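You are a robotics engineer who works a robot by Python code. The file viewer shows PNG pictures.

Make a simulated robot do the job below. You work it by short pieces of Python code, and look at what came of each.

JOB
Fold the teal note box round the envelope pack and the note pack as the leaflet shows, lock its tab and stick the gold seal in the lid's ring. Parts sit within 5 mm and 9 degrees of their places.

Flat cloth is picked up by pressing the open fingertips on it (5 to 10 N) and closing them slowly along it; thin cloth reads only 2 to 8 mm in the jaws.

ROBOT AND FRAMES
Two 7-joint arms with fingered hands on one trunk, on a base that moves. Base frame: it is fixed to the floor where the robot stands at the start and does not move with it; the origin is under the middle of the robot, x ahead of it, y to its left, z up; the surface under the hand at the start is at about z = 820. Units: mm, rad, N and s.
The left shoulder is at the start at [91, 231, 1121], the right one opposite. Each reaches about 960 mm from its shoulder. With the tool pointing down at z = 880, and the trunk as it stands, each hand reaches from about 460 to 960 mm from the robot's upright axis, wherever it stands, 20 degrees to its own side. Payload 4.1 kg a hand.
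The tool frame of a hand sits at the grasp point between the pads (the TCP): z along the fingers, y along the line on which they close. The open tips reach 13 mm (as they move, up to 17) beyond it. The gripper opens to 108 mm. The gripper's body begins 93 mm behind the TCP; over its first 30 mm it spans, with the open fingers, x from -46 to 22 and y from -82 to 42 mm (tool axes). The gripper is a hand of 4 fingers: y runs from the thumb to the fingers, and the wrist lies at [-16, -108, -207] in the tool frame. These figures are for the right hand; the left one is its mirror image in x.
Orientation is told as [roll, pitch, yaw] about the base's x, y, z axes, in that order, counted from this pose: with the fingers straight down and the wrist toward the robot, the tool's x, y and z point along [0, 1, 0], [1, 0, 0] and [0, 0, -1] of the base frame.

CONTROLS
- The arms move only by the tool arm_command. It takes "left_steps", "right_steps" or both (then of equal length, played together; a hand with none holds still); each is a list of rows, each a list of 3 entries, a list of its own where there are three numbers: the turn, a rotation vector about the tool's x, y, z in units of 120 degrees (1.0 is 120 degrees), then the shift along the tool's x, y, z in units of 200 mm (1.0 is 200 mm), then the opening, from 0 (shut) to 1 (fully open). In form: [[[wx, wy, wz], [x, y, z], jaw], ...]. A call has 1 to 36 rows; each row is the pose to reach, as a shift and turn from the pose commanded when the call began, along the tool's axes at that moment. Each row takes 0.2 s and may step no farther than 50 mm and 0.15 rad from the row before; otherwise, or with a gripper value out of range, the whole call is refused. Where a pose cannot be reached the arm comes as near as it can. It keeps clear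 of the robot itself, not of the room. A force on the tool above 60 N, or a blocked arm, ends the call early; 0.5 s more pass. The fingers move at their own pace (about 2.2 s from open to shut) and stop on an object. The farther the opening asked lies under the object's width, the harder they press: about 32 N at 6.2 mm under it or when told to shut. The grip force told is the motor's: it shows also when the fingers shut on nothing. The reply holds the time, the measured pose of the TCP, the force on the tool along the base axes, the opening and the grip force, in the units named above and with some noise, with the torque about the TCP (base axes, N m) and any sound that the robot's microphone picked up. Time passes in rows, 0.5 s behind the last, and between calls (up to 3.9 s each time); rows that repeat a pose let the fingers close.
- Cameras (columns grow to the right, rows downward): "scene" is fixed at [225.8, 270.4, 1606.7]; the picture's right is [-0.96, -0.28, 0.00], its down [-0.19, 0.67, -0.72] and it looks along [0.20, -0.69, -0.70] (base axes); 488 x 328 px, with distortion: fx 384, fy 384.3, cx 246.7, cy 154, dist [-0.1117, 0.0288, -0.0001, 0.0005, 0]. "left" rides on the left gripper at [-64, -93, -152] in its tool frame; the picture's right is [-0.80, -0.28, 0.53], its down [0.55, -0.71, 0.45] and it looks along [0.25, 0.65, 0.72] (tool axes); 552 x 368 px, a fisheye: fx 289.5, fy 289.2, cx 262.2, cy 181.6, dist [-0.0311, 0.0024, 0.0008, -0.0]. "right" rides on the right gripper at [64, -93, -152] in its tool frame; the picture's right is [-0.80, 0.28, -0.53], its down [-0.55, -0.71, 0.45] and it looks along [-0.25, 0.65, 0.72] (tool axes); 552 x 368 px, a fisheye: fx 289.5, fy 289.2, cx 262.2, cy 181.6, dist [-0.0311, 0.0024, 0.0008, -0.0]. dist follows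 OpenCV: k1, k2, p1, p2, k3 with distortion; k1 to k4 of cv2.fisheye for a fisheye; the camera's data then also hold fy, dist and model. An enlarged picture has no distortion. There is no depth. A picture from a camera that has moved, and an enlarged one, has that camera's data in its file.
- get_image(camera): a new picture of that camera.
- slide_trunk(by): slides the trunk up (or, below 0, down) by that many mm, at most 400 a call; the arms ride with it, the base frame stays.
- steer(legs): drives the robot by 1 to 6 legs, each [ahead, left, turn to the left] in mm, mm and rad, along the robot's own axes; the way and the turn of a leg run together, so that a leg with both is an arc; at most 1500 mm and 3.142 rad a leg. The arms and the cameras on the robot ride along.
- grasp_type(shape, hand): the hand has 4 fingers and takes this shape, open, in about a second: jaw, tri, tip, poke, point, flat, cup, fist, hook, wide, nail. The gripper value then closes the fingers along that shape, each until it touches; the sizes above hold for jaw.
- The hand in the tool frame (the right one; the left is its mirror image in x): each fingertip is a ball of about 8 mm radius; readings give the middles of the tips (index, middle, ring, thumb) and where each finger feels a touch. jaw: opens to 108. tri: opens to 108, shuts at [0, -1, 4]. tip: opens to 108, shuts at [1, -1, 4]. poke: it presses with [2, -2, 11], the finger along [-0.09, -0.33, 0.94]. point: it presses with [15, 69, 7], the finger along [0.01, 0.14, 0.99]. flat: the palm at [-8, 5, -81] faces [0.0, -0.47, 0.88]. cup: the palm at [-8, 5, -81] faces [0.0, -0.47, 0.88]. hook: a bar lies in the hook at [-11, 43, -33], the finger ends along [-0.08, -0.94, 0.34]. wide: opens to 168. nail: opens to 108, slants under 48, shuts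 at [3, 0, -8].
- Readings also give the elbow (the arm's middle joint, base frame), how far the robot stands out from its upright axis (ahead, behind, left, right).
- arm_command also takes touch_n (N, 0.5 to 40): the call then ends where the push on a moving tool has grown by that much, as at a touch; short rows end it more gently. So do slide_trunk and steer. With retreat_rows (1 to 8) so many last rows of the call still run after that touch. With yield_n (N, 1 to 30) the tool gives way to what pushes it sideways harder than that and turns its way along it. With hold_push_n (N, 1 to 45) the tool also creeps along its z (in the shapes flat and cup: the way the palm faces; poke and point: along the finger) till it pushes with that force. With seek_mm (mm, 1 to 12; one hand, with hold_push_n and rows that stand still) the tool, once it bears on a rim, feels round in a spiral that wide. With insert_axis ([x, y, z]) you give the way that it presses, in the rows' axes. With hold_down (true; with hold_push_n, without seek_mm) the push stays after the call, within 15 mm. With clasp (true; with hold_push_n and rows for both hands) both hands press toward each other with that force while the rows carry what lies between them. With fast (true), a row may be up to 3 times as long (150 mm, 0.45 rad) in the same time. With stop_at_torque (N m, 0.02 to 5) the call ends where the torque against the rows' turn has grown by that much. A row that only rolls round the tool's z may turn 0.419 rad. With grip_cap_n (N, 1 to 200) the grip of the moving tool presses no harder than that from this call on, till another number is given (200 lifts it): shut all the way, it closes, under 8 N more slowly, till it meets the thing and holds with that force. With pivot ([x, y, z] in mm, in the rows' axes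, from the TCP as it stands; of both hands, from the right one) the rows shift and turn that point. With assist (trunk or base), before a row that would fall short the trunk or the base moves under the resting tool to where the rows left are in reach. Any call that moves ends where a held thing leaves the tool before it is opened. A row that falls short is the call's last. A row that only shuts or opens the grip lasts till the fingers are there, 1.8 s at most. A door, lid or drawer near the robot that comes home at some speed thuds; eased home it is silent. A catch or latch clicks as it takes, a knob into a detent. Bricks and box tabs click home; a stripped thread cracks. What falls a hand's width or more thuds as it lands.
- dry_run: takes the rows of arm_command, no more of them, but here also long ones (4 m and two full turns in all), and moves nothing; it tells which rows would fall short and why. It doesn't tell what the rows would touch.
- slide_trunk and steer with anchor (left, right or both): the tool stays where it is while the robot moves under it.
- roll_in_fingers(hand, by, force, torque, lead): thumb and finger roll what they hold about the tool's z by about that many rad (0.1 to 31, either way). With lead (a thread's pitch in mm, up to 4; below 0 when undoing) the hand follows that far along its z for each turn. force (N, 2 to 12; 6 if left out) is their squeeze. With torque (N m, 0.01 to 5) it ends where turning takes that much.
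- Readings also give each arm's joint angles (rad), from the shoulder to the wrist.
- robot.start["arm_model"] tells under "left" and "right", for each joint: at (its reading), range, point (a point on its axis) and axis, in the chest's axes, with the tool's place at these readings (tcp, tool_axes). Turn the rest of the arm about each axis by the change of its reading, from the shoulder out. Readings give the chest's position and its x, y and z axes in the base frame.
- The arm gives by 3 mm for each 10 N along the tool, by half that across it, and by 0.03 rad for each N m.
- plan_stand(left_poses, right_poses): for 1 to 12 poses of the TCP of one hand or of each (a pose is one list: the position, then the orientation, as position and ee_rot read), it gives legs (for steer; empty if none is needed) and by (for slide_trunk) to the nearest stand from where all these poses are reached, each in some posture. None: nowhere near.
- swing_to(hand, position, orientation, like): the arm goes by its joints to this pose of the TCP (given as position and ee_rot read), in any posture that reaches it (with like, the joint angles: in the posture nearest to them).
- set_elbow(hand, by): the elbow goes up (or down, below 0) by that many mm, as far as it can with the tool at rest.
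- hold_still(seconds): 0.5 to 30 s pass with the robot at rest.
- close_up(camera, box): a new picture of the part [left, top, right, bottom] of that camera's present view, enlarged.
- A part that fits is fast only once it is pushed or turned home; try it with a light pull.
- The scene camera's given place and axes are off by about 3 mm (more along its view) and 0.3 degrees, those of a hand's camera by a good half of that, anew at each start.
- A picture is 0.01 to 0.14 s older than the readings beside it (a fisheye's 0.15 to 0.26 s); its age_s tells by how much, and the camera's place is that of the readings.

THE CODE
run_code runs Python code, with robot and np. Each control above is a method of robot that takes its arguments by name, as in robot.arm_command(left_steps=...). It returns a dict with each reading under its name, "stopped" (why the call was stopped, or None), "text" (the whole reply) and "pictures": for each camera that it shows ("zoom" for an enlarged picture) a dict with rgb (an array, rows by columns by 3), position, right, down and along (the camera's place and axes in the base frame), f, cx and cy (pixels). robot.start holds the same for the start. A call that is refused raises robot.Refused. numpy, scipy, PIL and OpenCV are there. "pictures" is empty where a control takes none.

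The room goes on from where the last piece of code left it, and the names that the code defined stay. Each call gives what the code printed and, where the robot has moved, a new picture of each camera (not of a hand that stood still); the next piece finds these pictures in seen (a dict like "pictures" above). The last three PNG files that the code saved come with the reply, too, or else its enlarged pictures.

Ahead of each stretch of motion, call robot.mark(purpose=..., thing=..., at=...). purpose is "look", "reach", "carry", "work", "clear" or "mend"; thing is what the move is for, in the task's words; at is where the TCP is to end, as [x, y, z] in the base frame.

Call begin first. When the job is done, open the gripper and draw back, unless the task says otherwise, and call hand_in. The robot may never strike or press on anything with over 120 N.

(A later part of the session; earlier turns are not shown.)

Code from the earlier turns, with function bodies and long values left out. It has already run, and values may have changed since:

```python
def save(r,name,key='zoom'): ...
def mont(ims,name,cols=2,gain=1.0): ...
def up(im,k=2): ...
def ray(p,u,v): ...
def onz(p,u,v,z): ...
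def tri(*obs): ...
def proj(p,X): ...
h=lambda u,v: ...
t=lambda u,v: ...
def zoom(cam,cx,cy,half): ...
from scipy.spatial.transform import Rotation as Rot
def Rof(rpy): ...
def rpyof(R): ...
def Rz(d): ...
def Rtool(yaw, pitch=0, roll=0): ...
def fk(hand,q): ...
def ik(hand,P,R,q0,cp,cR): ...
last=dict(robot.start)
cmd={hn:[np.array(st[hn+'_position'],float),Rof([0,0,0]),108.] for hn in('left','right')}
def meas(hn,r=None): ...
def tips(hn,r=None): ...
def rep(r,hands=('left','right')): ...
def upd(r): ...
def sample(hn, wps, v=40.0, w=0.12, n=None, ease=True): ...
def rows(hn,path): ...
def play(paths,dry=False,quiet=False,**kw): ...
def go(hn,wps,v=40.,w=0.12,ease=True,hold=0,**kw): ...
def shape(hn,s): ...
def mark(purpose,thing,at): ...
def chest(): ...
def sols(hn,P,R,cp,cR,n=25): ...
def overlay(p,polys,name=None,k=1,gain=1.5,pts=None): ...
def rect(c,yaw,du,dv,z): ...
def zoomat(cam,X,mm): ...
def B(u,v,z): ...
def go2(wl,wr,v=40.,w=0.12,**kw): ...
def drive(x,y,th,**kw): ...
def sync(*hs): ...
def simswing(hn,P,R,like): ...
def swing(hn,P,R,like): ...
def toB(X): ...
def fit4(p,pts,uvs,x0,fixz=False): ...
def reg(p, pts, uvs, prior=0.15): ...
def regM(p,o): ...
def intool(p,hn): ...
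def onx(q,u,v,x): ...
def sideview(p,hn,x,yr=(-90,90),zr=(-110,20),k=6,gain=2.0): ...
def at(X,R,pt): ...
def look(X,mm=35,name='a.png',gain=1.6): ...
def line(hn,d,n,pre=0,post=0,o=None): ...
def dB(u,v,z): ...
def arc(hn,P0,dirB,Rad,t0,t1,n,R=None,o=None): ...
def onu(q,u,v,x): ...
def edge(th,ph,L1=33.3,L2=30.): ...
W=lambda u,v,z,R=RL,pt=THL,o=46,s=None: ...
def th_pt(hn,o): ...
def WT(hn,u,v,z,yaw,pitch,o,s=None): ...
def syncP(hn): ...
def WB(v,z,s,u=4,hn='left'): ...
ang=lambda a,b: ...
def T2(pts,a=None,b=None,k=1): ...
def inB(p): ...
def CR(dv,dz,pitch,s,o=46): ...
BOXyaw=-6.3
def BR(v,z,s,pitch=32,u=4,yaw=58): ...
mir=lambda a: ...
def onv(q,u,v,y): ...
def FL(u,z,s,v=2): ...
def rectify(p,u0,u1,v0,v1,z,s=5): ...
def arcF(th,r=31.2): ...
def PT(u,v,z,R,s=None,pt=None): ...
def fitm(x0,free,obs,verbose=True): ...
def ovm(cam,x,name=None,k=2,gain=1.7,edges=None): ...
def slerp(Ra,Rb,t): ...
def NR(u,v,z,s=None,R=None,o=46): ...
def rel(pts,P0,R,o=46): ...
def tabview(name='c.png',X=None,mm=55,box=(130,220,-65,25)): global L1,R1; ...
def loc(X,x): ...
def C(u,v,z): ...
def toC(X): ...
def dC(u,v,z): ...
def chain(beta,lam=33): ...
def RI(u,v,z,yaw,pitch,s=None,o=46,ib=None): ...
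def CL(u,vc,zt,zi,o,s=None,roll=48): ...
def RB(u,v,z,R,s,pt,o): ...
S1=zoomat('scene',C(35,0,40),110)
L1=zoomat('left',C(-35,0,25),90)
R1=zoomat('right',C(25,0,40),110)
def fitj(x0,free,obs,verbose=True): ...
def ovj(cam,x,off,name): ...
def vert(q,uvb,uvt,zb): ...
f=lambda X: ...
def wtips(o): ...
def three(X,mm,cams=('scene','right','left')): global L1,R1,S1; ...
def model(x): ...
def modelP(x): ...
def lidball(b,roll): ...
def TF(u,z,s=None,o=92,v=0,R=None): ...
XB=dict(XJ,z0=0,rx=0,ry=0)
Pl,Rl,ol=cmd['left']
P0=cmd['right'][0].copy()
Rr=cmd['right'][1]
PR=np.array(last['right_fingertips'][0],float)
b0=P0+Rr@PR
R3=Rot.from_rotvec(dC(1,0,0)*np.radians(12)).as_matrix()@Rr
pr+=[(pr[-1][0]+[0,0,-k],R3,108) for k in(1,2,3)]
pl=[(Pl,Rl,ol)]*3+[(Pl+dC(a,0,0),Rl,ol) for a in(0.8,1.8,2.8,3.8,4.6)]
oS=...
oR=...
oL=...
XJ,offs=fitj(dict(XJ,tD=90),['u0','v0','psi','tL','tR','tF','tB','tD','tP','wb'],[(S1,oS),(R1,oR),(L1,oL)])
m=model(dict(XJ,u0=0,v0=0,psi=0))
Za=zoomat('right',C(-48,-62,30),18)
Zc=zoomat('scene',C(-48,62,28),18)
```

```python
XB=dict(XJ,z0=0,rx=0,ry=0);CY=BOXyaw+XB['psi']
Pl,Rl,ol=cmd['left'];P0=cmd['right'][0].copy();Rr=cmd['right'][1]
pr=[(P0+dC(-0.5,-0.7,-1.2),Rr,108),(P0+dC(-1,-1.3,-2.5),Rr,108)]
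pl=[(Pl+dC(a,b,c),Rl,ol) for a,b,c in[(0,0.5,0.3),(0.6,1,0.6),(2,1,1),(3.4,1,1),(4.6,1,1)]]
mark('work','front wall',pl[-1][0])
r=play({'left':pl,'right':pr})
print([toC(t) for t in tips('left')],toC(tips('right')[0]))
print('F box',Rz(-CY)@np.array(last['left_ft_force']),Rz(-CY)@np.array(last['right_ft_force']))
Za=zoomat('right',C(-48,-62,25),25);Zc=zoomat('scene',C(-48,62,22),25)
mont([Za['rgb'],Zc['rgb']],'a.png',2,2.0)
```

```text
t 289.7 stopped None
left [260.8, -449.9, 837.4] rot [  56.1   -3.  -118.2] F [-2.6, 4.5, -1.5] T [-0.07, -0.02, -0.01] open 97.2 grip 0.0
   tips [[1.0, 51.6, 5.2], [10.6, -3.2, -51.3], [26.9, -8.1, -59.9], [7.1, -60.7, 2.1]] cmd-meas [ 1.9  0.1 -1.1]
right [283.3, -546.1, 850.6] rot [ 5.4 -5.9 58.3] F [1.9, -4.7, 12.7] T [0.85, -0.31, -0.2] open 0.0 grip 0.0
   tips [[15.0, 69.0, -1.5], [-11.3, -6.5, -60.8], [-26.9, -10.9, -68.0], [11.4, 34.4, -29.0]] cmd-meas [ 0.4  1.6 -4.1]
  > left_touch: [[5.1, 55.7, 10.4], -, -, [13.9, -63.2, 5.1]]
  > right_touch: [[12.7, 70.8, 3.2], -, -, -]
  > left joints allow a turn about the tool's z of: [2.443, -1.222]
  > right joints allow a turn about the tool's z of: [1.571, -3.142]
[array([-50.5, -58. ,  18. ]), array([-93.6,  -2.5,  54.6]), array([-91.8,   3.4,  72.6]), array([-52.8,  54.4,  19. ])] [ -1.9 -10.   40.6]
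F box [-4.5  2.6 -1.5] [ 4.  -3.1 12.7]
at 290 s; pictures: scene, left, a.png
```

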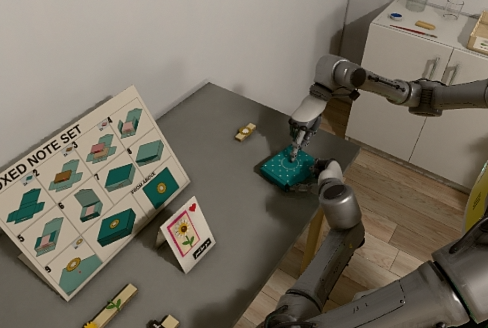

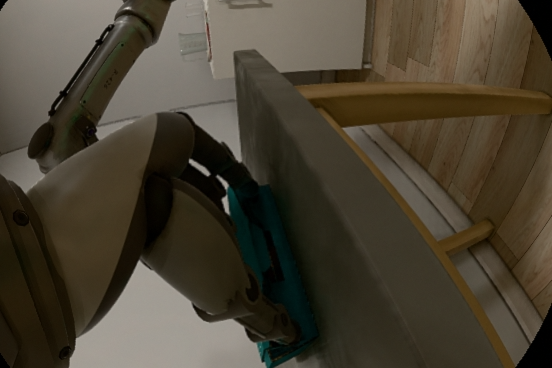

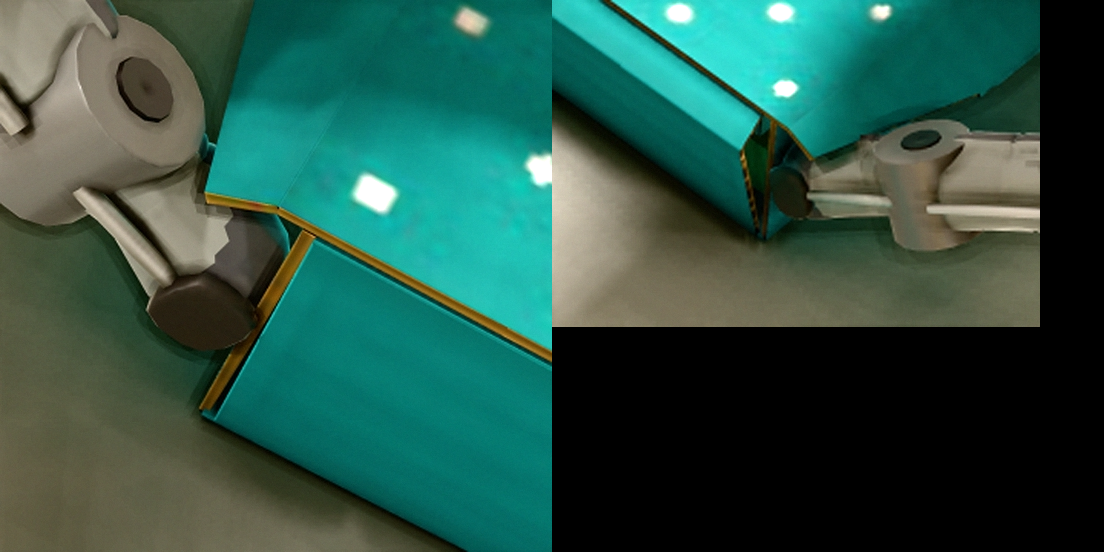

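```python
XB=dict(XB,u0=XB['u0']+0.9,v0=XB['v0']-0.9)
Pl,Rl,ol=cmd['left'];P0=cmd['right'][0].copy();Rr=cmd['right'][1]
IL=np.array([0,59.5,3.]);RI2=Rtool(CY-90,-4,48)
def IF(u,v,z,s=None,R=None):
    R=RI2 if R is None else R;return (at(C(u,v,z),R,IL),R,104)+((s,) if s else ())
pl=[(Pl+dC(-a,0,0),Rl,104) for a in(1.5,3.2,5,7.5,11.5)]
keep=list(cmd['left']);cmd['left']=list(pl[-1])
pl+=sample('left',[IF(-80,-50,22,10,slerp(Rl,RI2,.2)),IF(-84,-20,40,14,slerp(Rl,RI2,.7)),IF(-68,0,47,10)]);cmd['left']=keep
pr=[(P0+dC(0.4*k,-0.2*k,0.3*k),Rr,108) for k in(1,2,3)]
play({'left':pl+[IF(-55,0,21)],'right':pr},dry=True)
q_,e1,e2,pts=ik('left',*IF(-64,0,38)[:2],np.array(last['left_joint angles']),*chest());print(q_.round(2),[tuple(int(a) for a in toB(p)) for p in pts[3:]])
```

```text
every row is in reach
left fingertips at the last pose, as now bent (base frame): [[270.0, -440.0, 842.0], [266.0, -377.0, 890.0], [271.0, -377.0, 909.0], [327.0, -344.0, 857.0]]
right fingertips at the last pose, as now bent (base frame): [[306.0, -480.0, 853.0], [292.0, -565.0, 905.0], [304.0, -578.0, 910.0], [293.0, -515.0, 878.0]]
[ 0.9  1.  -1.5  2.4  0.1 -0.7 -0. ] [(-121, 550, 243), (-118, 447, 202), (-128, 213, 201), (-111, 172, 170)]
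at 290 s; pictures: scene
```

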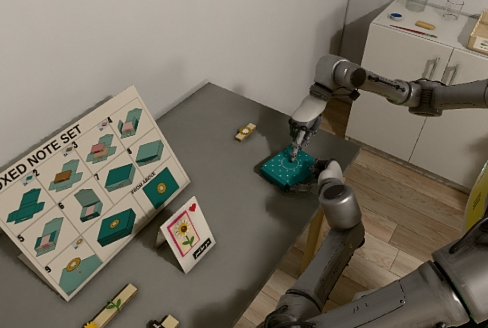

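```python
import inspect
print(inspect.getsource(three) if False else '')
three(C(-45,0,25),130)
print(len(pl),len(pr))
for p in pl: print(np.round(toC(p[0]),1), p[2])
for p in pr: print(np.round(toC(p[0]),1), p[2])
```

```text
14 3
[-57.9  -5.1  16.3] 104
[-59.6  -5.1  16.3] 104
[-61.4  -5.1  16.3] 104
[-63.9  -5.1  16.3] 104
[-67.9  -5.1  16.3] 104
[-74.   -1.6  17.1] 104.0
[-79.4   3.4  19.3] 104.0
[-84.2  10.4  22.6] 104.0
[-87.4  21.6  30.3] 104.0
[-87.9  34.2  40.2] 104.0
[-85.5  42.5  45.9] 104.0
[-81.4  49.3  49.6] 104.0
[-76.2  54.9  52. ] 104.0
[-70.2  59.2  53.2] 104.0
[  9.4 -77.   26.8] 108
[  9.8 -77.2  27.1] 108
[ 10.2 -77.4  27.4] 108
at 290 s; pictures: a.png, b.png, c.png
```

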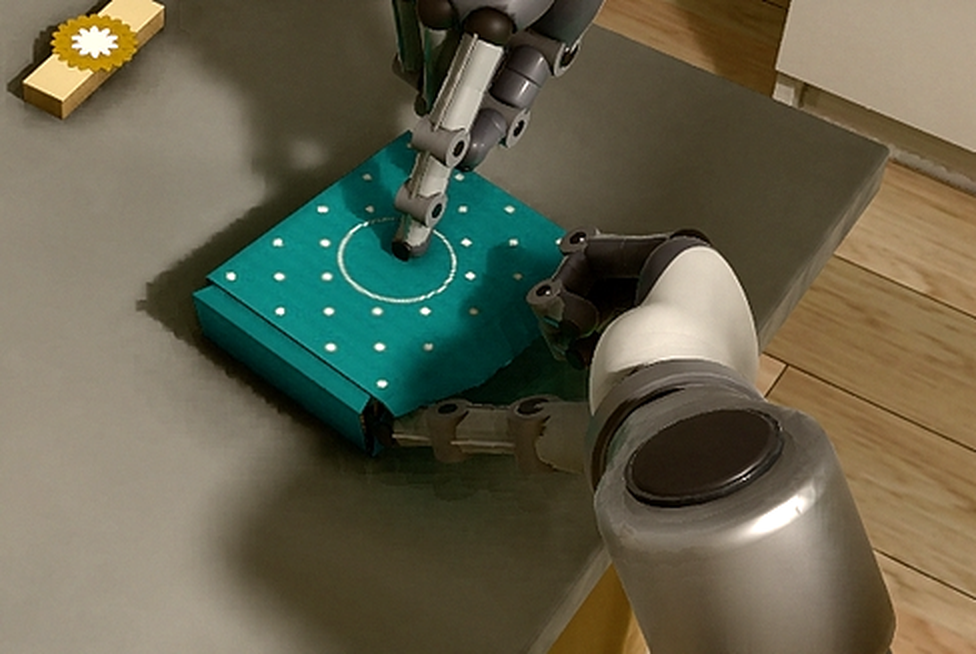

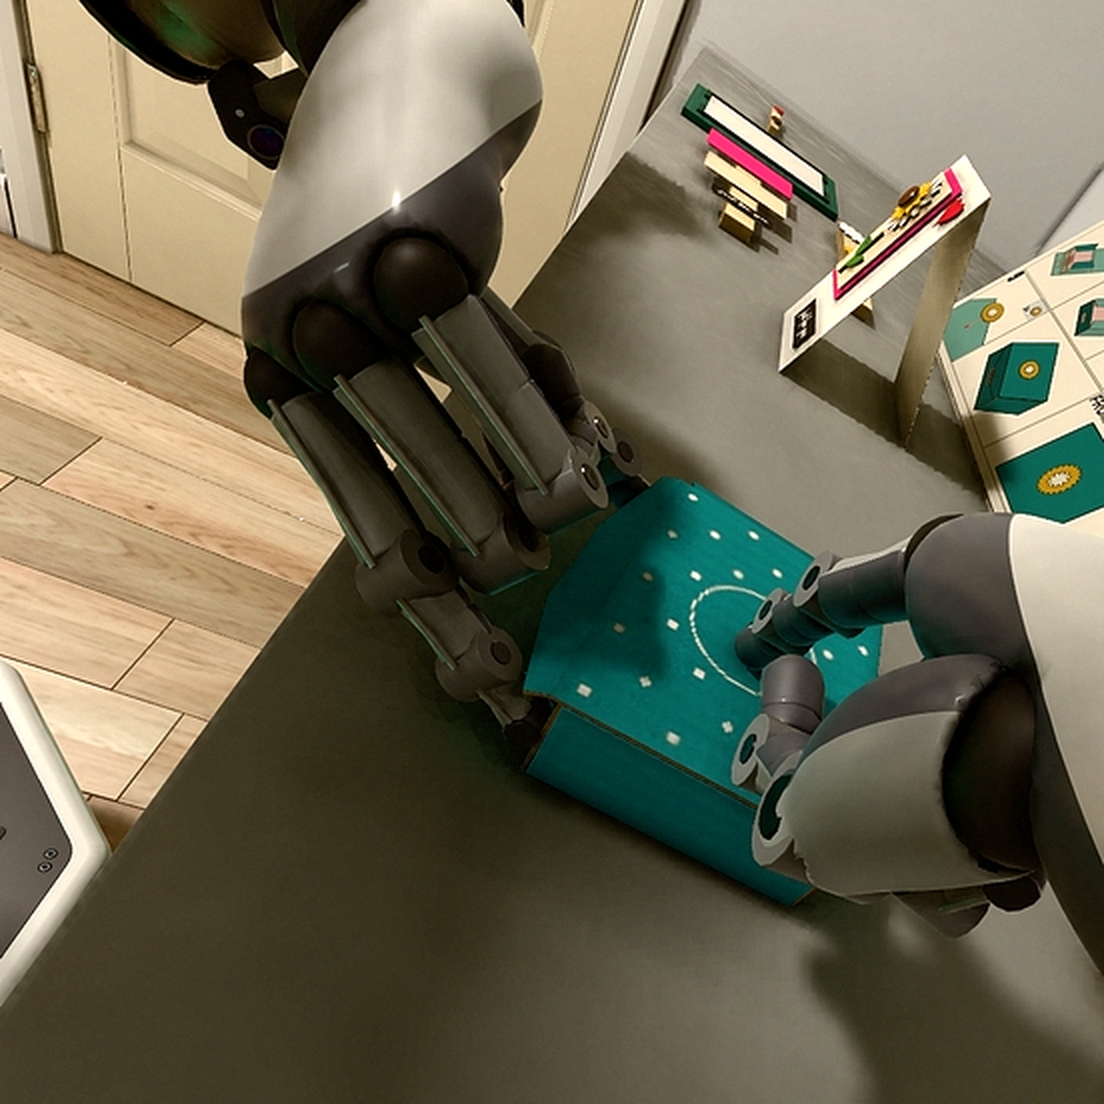

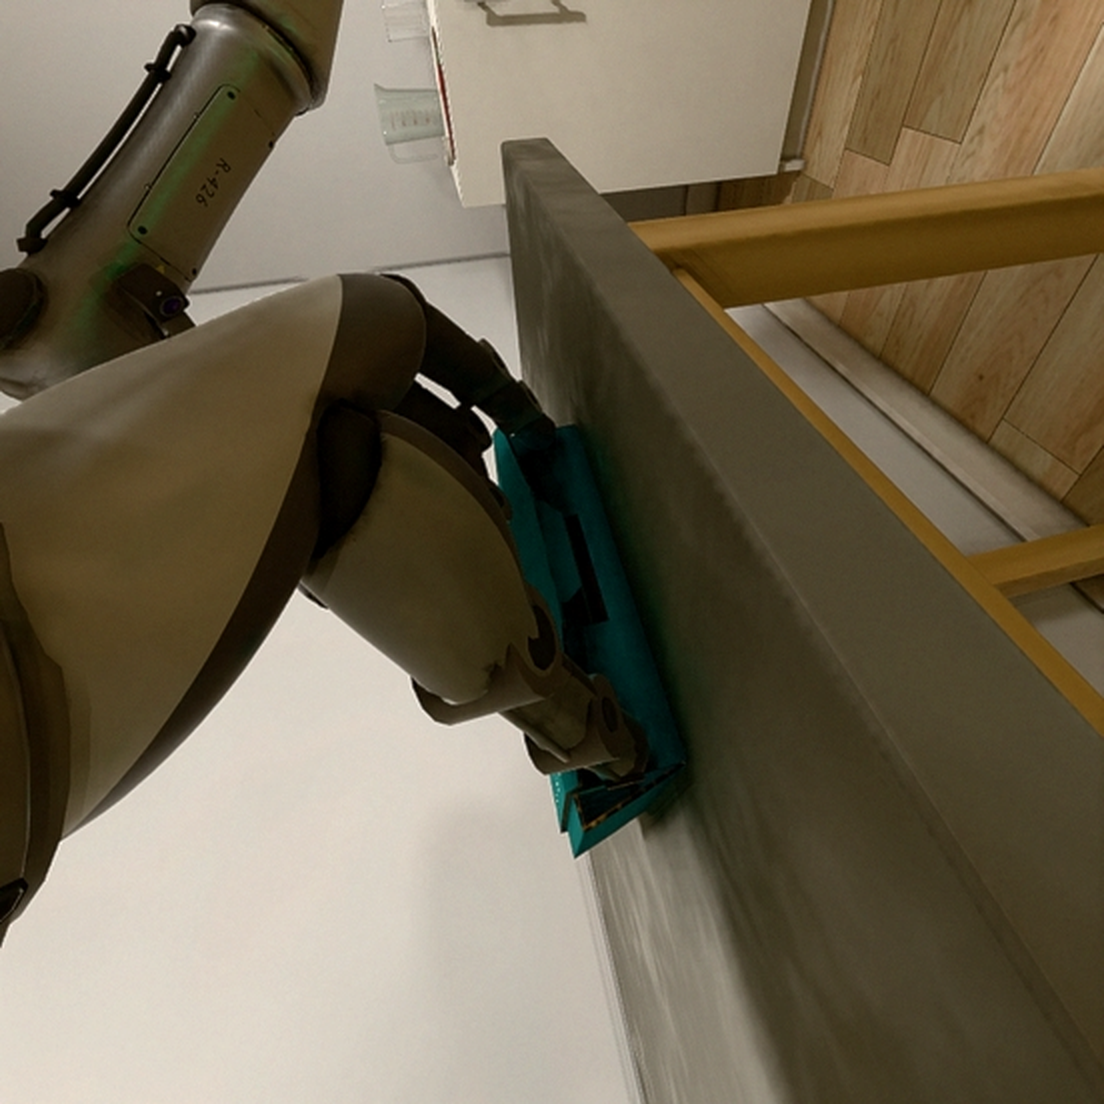

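```python
mark('reach','lip',pl[-1][0])
r=play({'left':pl,'right':pr})
three(C(-45,0,25),110)
```

```text
t 293.2 stopped None
left [282.8, -387.3, 875.4] rot [  48.     4.  -119.5] F [0.0, 0.4, 0.0] T [0.03, 0.04, -0.01] open 103.6 grip 0.0
   tips [[0.1, 58.3, 3.8], [10.6, -3.2, -51.3], [26.9, -8.1, -59.9], [7.0, -58.7, 1.8]] cmd-meas [-0.1  0.1 -2.2]
right [284.3, -543.2, 852.2] rot [ 5.3 -5.8 59.1] F [-1.1, 2.7, 12.1] T [0.81, -0.31, 0.16] open 103.7 grip 0.1
   tips [[14.9, 68.0, -0.8], [-11.3, -6.5, -60.8], [-26.9, -10.9, -68.0], [11.4, 34.4, -29.0]] cmd-meas [ 0.2 -2.4 -4.8]
  > right_touch: [[13.1, 71.2, 5.6], -, -, -]
  > left joints allow a turn about the tool's z of: [2.618, -2.094]
  > right joints allow a turn about the tool's z of: [1.571, -3.142]
at 293 s; pictures: scene, right, left, a.png, b.png, c.png
```

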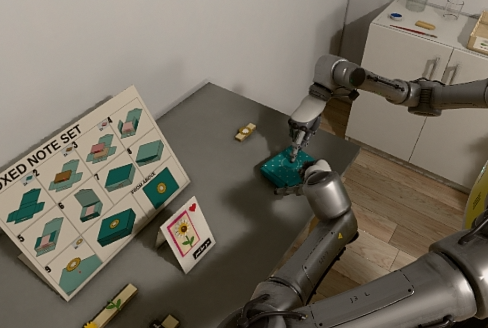

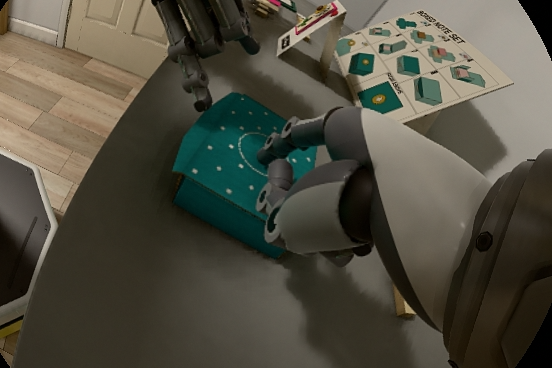

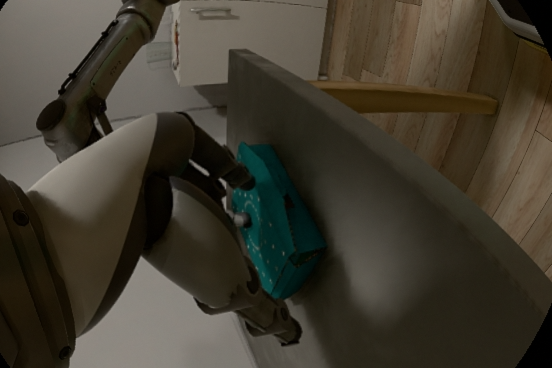

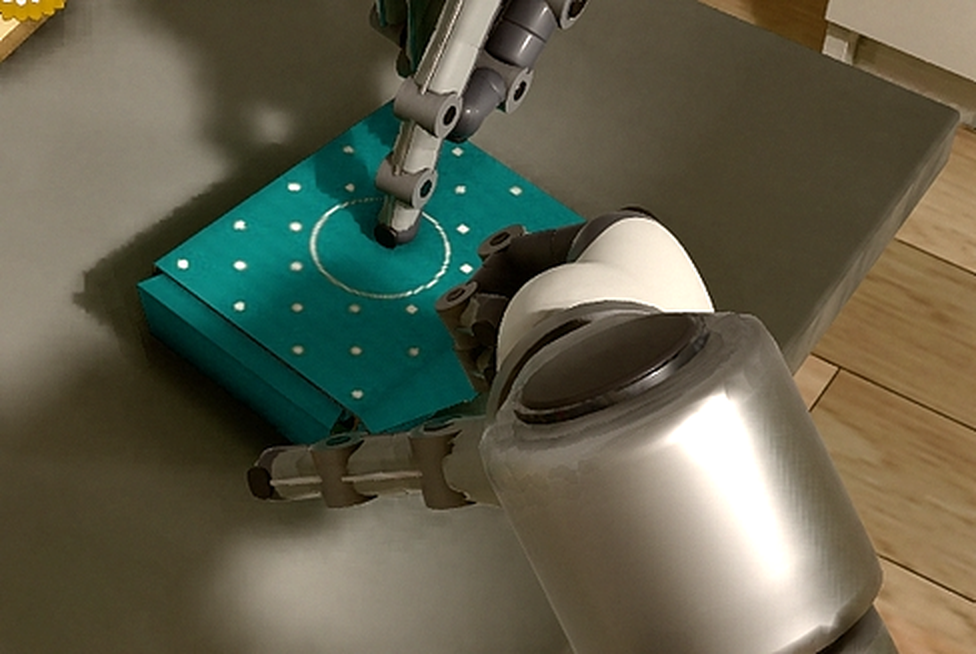

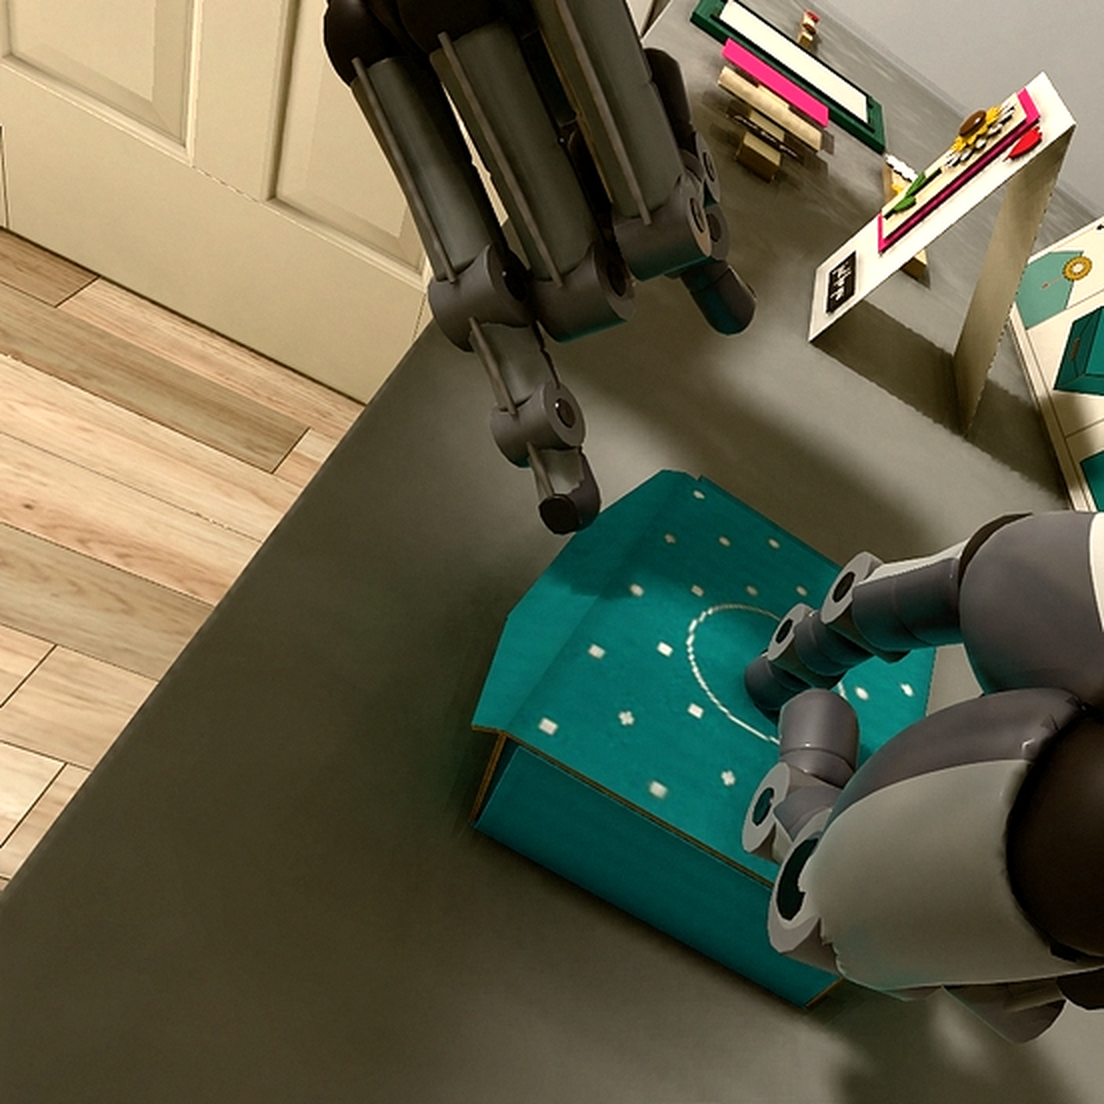

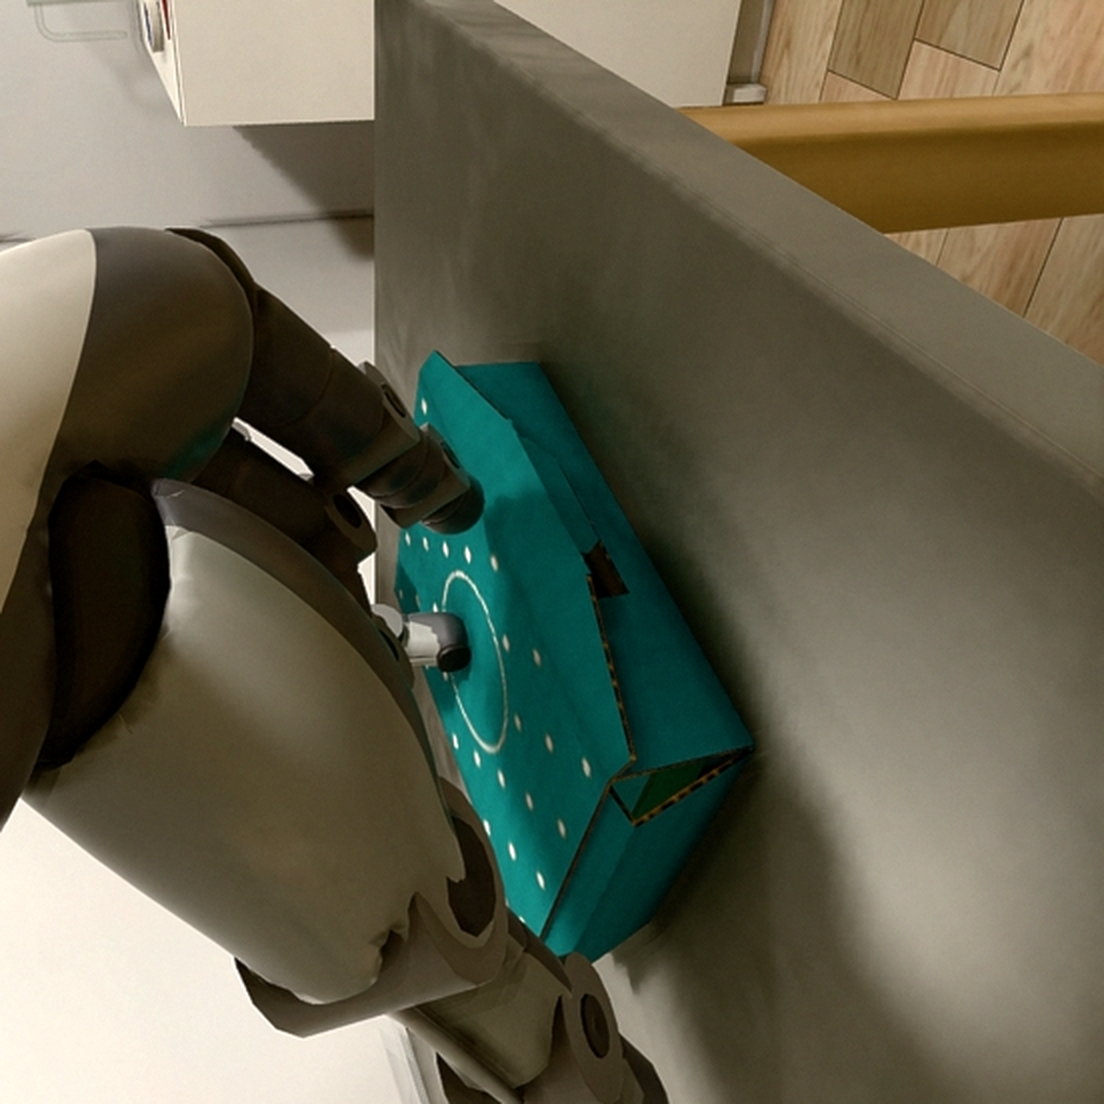

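```python
print(XB)
print('idx',np.round(toC(tips('left')[0]),1),'thumb',np.round(toC(tips('left')[3]),1))
print('ridx',np.round(toC(tips('right')[0]),1))
three(C(-52,0,25),70)
```

```text
{'u0': np.float64(0.3822779597894168), 'v0': np.float64(-13.203873414150259), 'psi': np.float64(-23.53507671852919), 'tL': np.float64(74.89561138960998), 'pL': np.float64(73.39432002111019), 'tR': np.float64(90.5378921498224), 'pR': np.float64(73.38015551695976), 'tF': np.float64(78.73096392419106), 'tP': np.float64(17.933212263548167), 'tT': np.float64(81.68062369869688), 'wb': np.float64(33.983747192530345), 'tB': np.float64(91.28489383306889), 'tD': np.float64(88.20458948934123), 'z0': 0, 'na': np.float64(36.746312940282436), 'nb': np.float64(52.15645764290411), 'ea': 39, 'eb': 56.5, 'ez': np.float64(15.061822248491689), 'nz': np.float64(27.60778390586706), 'nu': np.float64(2.891266514790719), 'nv': np.float64(0.06637561239902001), 'nr': np.float64(-0.18941018427997583), 'eu': np.float64(-0.9776384309954155), 'ev': np.float64(-1.3769060689403911), 'er': np.float64(-1.067863255193229), 'rx': 0, 'ry': 0, 'wl': np.float64(92.94841480723935), 'wf': np.float64(33.55913804089085), 's0': np.float64(9.74337145878663), 's1': np.float64(18.724595456998326), 'W': np.float64(45.212053215319756)}
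idx [-66.8   1.2  48.9] thumb [-64.3 117.5  63.4]
ridx [-4.7 -7.6 41.3]
at 293 s; pictures: a.png, b.png, c.png
```

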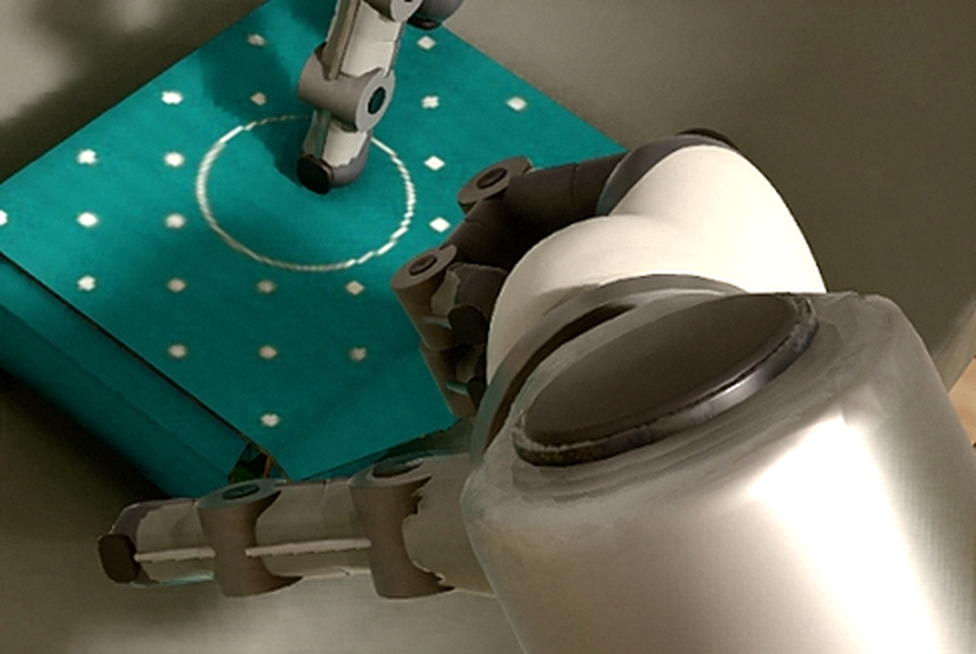

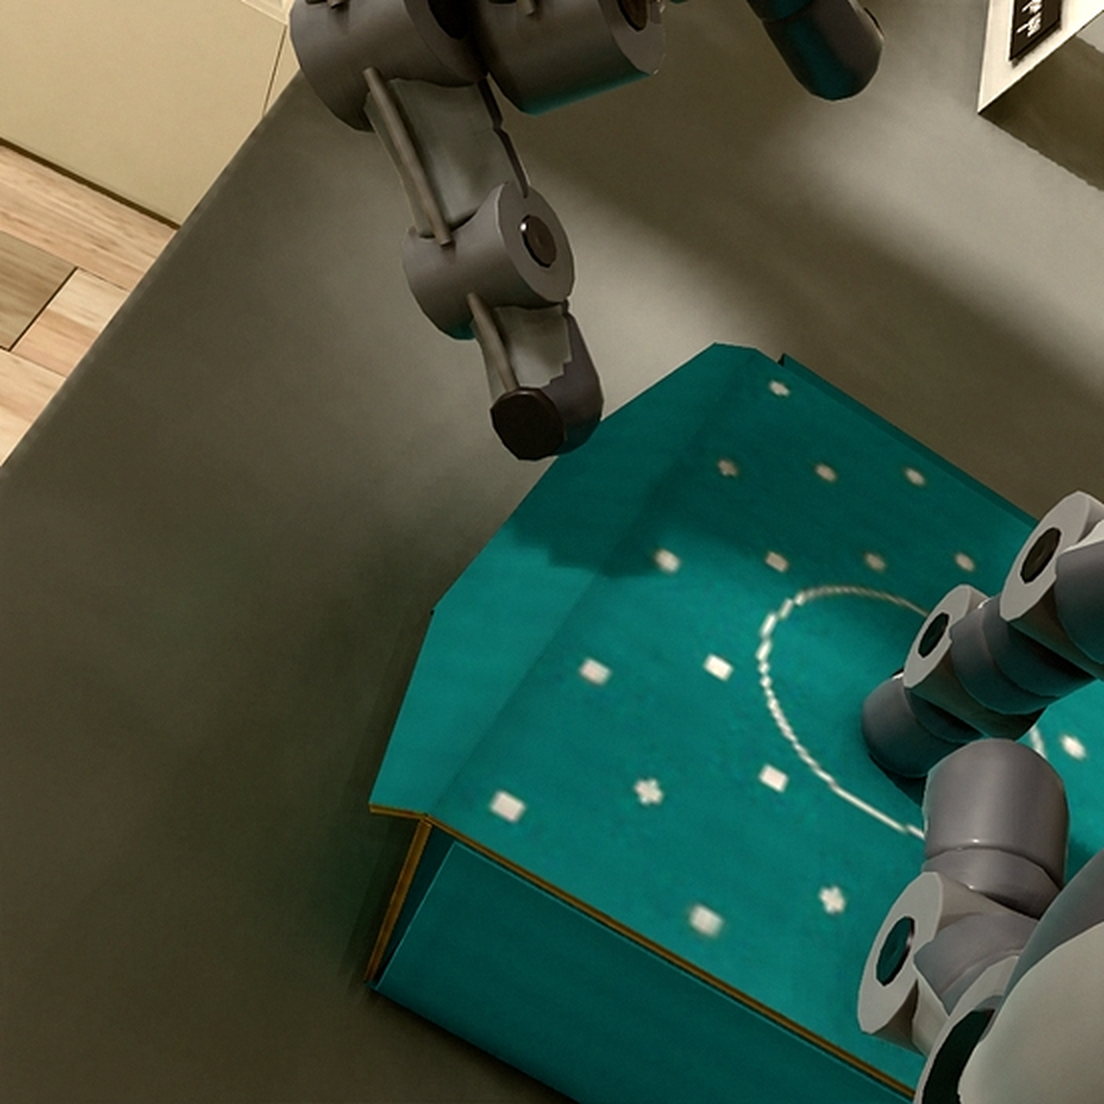

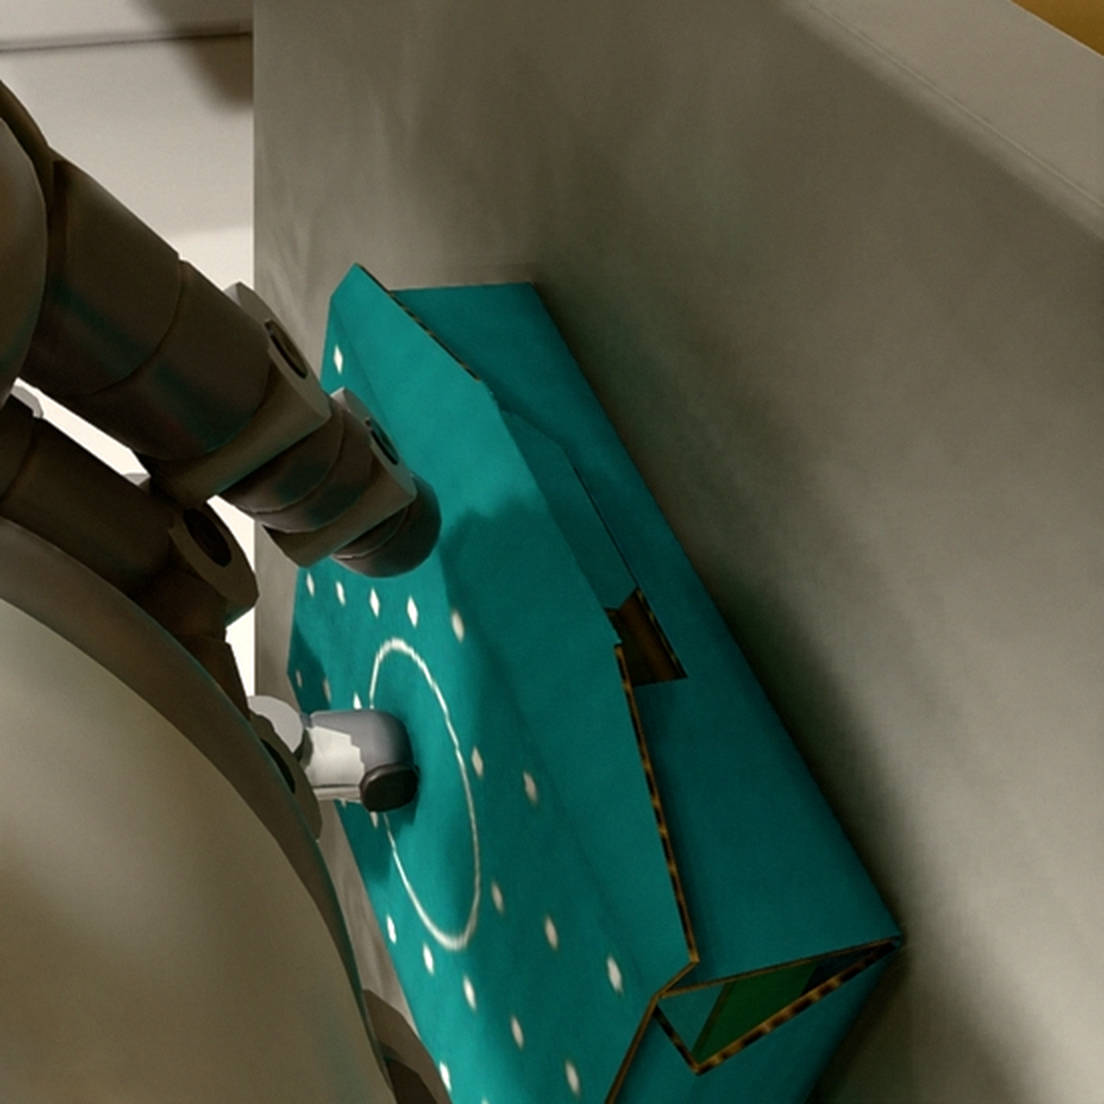

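```python
print(list(modelP(XB).keys()) if isinstance(modelP(XB),dict) else type(modelP(XB)))
obsL={'baseFR':(531,283),'baseFL':(902,938),'lipCR':(358,264),'lipCL':(695,962),'lidR':(332,297),'lidL':(655,996),'tabR':(561,441),'tabL':(637,590),'frontL':(662,993),'wallLF':(697,1072)}
obsR={'lipCR':(371,806),'lidR':(428,818),'baseFR':(369,985),'lipCL':(717,344),'lidL':(752,349),'frontR':(425,823),'wallRF':(455,843)}
XJ,offs=fitj(XB,['u0','v0','psi','tL','tR','tF','tP','tT','tD'],[(L1,obsL),(R1,obsR)])
print({k:round(float(XJ[k]),1) for k in ['u0','v0','psi','tL','tR','tF','tP','tT','tD','tB']},offs)
```

```text
['baseFL', 'baseFR', 'baseBL', 'baseBR', 'wallLF', 'dustLF', 'wallLB', 'dustLB', 'wallRF', 'dustRF', 'wallRB', 'dustRB', 'frontL', 'frontR', 'slot1', 'slot2', 'slot3', 'slot4', 'backL', 'backR', 'lidC', 'lidL', 'lidR', 'lipL', 'lipR', 'lipCL', 'lipCR', 'tab0L', 'tab0R', 'tabL', 'tabR', 'nFL', 'nFL0', 'nFR', 'nFR0', 'nBL', 'nBL0', 'nBR', 'nBR0', 'eFL', 'eFL0', 'eFR', 'eFR0', 'eBL', 'eBL0', 'eBR', 'eBR0']
{'u0': -13.1, 'v0': -8.9, 'psi': -23.7, 'tL': 92.7, 'tR': 96.5, 'tF': 75.4, 'tP': 36.3, 'tT': 82.5, 'tD': 89.4} offs [ -1.4  28.3  18.1   1.4 -28.3  29.2] rms 8.55 max 31.4
{'u0': -13.1, 'v0': -8.9, 'psi': -23.7, 'tL': 92.7, 'tR': 96.5, 'tF': 75.4, 'tP': 36.3, 'tT': 82.5, 'tD': 89.4, 'tB': 91.3} [[ -1.4  28.3  18.1]
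 [  1.4 -28.3  29.2]]
at 293 s; pictures: none, as the robot has not moved
```

```python
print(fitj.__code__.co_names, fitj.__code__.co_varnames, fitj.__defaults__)
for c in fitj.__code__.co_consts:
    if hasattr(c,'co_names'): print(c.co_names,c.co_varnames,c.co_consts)
print(L1['rgb'].shape,L1['f'],L1['cx'],L1['cy'],L1['position'])
m=modelP(XB)
for k in obsL:
    print(k,np.round(m[k],1),np.round(np.array(proj(inB(L1),m[k]))*2),obsL[k])
for k in obsR:
    print(k,np.round(m[k],1),np.round(np.array(proj(inB(R1),m[k]))*2),obsR[k])
```

```text
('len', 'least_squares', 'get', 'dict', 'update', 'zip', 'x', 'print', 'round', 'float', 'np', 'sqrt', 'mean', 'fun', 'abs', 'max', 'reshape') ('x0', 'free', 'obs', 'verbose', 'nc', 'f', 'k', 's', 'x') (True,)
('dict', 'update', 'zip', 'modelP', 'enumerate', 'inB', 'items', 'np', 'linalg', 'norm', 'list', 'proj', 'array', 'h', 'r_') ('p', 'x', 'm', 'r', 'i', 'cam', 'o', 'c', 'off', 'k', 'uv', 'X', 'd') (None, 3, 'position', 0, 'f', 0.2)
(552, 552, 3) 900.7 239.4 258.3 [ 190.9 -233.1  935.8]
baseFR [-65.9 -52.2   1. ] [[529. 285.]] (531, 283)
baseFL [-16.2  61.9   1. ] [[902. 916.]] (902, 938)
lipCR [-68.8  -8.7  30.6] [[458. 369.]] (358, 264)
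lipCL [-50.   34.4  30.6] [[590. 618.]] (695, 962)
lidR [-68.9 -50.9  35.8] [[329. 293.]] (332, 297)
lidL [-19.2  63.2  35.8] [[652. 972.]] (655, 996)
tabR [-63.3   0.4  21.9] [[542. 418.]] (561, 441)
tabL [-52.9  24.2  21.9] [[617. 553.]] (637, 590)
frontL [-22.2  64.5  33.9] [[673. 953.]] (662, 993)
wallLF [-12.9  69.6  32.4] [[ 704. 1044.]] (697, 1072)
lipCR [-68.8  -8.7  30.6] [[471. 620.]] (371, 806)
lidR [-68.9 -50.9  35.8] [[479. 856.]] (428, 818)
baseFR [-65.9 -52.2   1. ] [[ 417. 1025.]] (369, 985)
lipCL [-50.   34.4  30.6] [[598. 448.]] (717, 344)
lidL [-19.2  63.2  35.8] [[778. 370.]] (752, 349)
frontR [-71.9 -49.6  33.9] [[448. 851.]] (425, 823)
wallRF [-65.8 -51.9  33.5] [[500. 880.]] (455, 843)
at 293 s; pictures: none, as the robot has not moved
```

```python
obsL={'baseFR':(531,283),'baseFL':(902,938),'lipR':(358,264),'lipL':(695,962),'lipCR':(478,379),'lipCL':(620,645),'lidR':(332,297),'lidL':(655,996),'tabR':(561,441),'tabL':(637,590),'frontL':(662,993),'wallLF':(697,1072)}
obsR={'lipR':(371,806),'lidR':(428,818),'baseFR':(369,985),'lipL':(717,344),'lidL':(752,349),'frontR':(425,823),'wallRF':(455,843),'lipCR':(433,610)}
XJ,offs=fitj(XB,['u0','v0','psi','tL','tR','tF','tP','tT','tD'],[(L1,obsL),(R1,obsR)])
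m=modelP(XJ)
for cam,obs,o in ((L1,obsL,offs[0]),(R1,obsR,offs[1])):
    c=dict(inB(cam)); c['position']=np.array(c['position'])+o
    for k in obs: print(k,np.round(np.array(proj(c,m[k]))*2),obs[k])
```

```text
{'u0': -2.3, 'v0': -10.7, 'psi': -24.6, 'tL': 75.6, 'tR': 90.2, 'tF': 84.2, 'tP': 29.7, 'tT': 83.8, 'tD': 88.5} offs [ 2.6 -0.2  1.5 -2.6  0.2  0.8] rms 0.38 max 0.8
baseFR [[547. 254.]] (531, 283)
baseFL [[930. 900.]] (902, 938)
lipR [[375. 225.]] (358, 264)
lipL [[725. 917.]] (695, 962)
lipCR [[503. 344.]] (478, 379)
lipCL [[641. 598.]] (620, 645)
lidR [[348. 261.]] (332, 297)
lidL [[682. 955.]] (655, 996)
tabR [[582. 406.]] (561, 441)
tabL [[659. 544.]] (637, 590)
frontL [[689. 952.]] (662, 993)
wallLF [[ 728. 1027.]] (697, 1072)
lipR [[409. 826.]] (371, 806)
lidR [[470. 836.]] (428, 818)
baseFR [[ 410. 1004.]] (369, 985)
lipL [[738. 364.]] (717, 344)
lidL [[780. 369.]] (752, 349)
frontR [[467. 840.]] (425, 823)
wallRF [[491. 859.]] (455, 843)
lipCR [[471. 631.]] (433, 610)
at 293 s; pictures: none, as the robot has not moved
```

```python
XB.update({k:XJ[k] for k in ['psi','tL','tR','tF','tP','tT','tD']}); XB['u0']=-1.0; XB['v0']=-10.9
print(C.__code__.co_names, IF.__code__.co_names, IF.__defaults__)
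CY=BOXyaw+XB['psi']; print(CY)
syncP('left')
print('idx',np.round(toC(tips('left')[0]),1),'ridx',np.round(toC(tips('right')[0]),1))
IL=np.array([0.1,58.3,3.8])
for q in [(-64.6,0,38.4),(-64.1,0,32.1),(-62.6,0,28.2)]:
    w=IF(*q,s=3); print(np.round(toC(w[0]),1),np.round(toC(w[0]+w[1]@IL),1),w[2:])
print(np.round(toC(cmd['left'][0] if isinstance(cmd['left'],(tuple,list)) else cmd['left']['P']),1))
```

```text
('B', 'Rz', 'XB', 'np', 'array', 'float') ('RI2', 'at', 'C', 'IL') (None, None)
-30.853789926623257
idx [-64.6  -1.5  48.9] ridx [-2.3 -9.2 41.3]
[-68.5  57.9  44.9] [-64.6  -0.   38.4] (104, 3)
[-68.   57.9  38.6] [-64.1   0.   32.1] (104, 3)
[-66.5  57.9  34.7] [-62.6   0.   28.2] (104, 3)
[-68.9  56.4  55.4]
at 293 s; pictures: none, as the robot has not moved
```

```python
wps=[IF(-64.6,0,38.4,s=4),IF(-64.1,0,32.1,s=3),IF(-62.6,0,28.2,s=2.5)]
mark('work','lip and tab',wps[-1][0])
r=go('left',wps)
print('idx',np.round(toC(tips('left')[0]),1))
three(C(-52,0,25),70)
```

```text
t 295.3 stopped None
left [283.8, -386.9, 854.3] rot [  48.     3.9 -119.5] F [-0.6, -0.3, 1.0] T [-0.05, 0.05, -0.03] open 103.5 grip 0.0
   tips [[0.6, 56.9, 4.2], [10.6, -3.2, -51.3], [26.9, -8.1, -59.9], [7.0, -58.7, 1.8]] cmd-meas [ 1.8 -0.3  0.4]
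  > left_touch: [[-0.5, 56.4, 10.3], -, -, -]
  > right_touch: [[13.8, 67.9, 5.0], -, -, -]
  > left joints allow a turn about the tool's z of: [2.618, -1.92]
idx [-63.4   0.7  28.1]
at 295 s; pictures: scene, right, left, a.png, b.png, c.png
```

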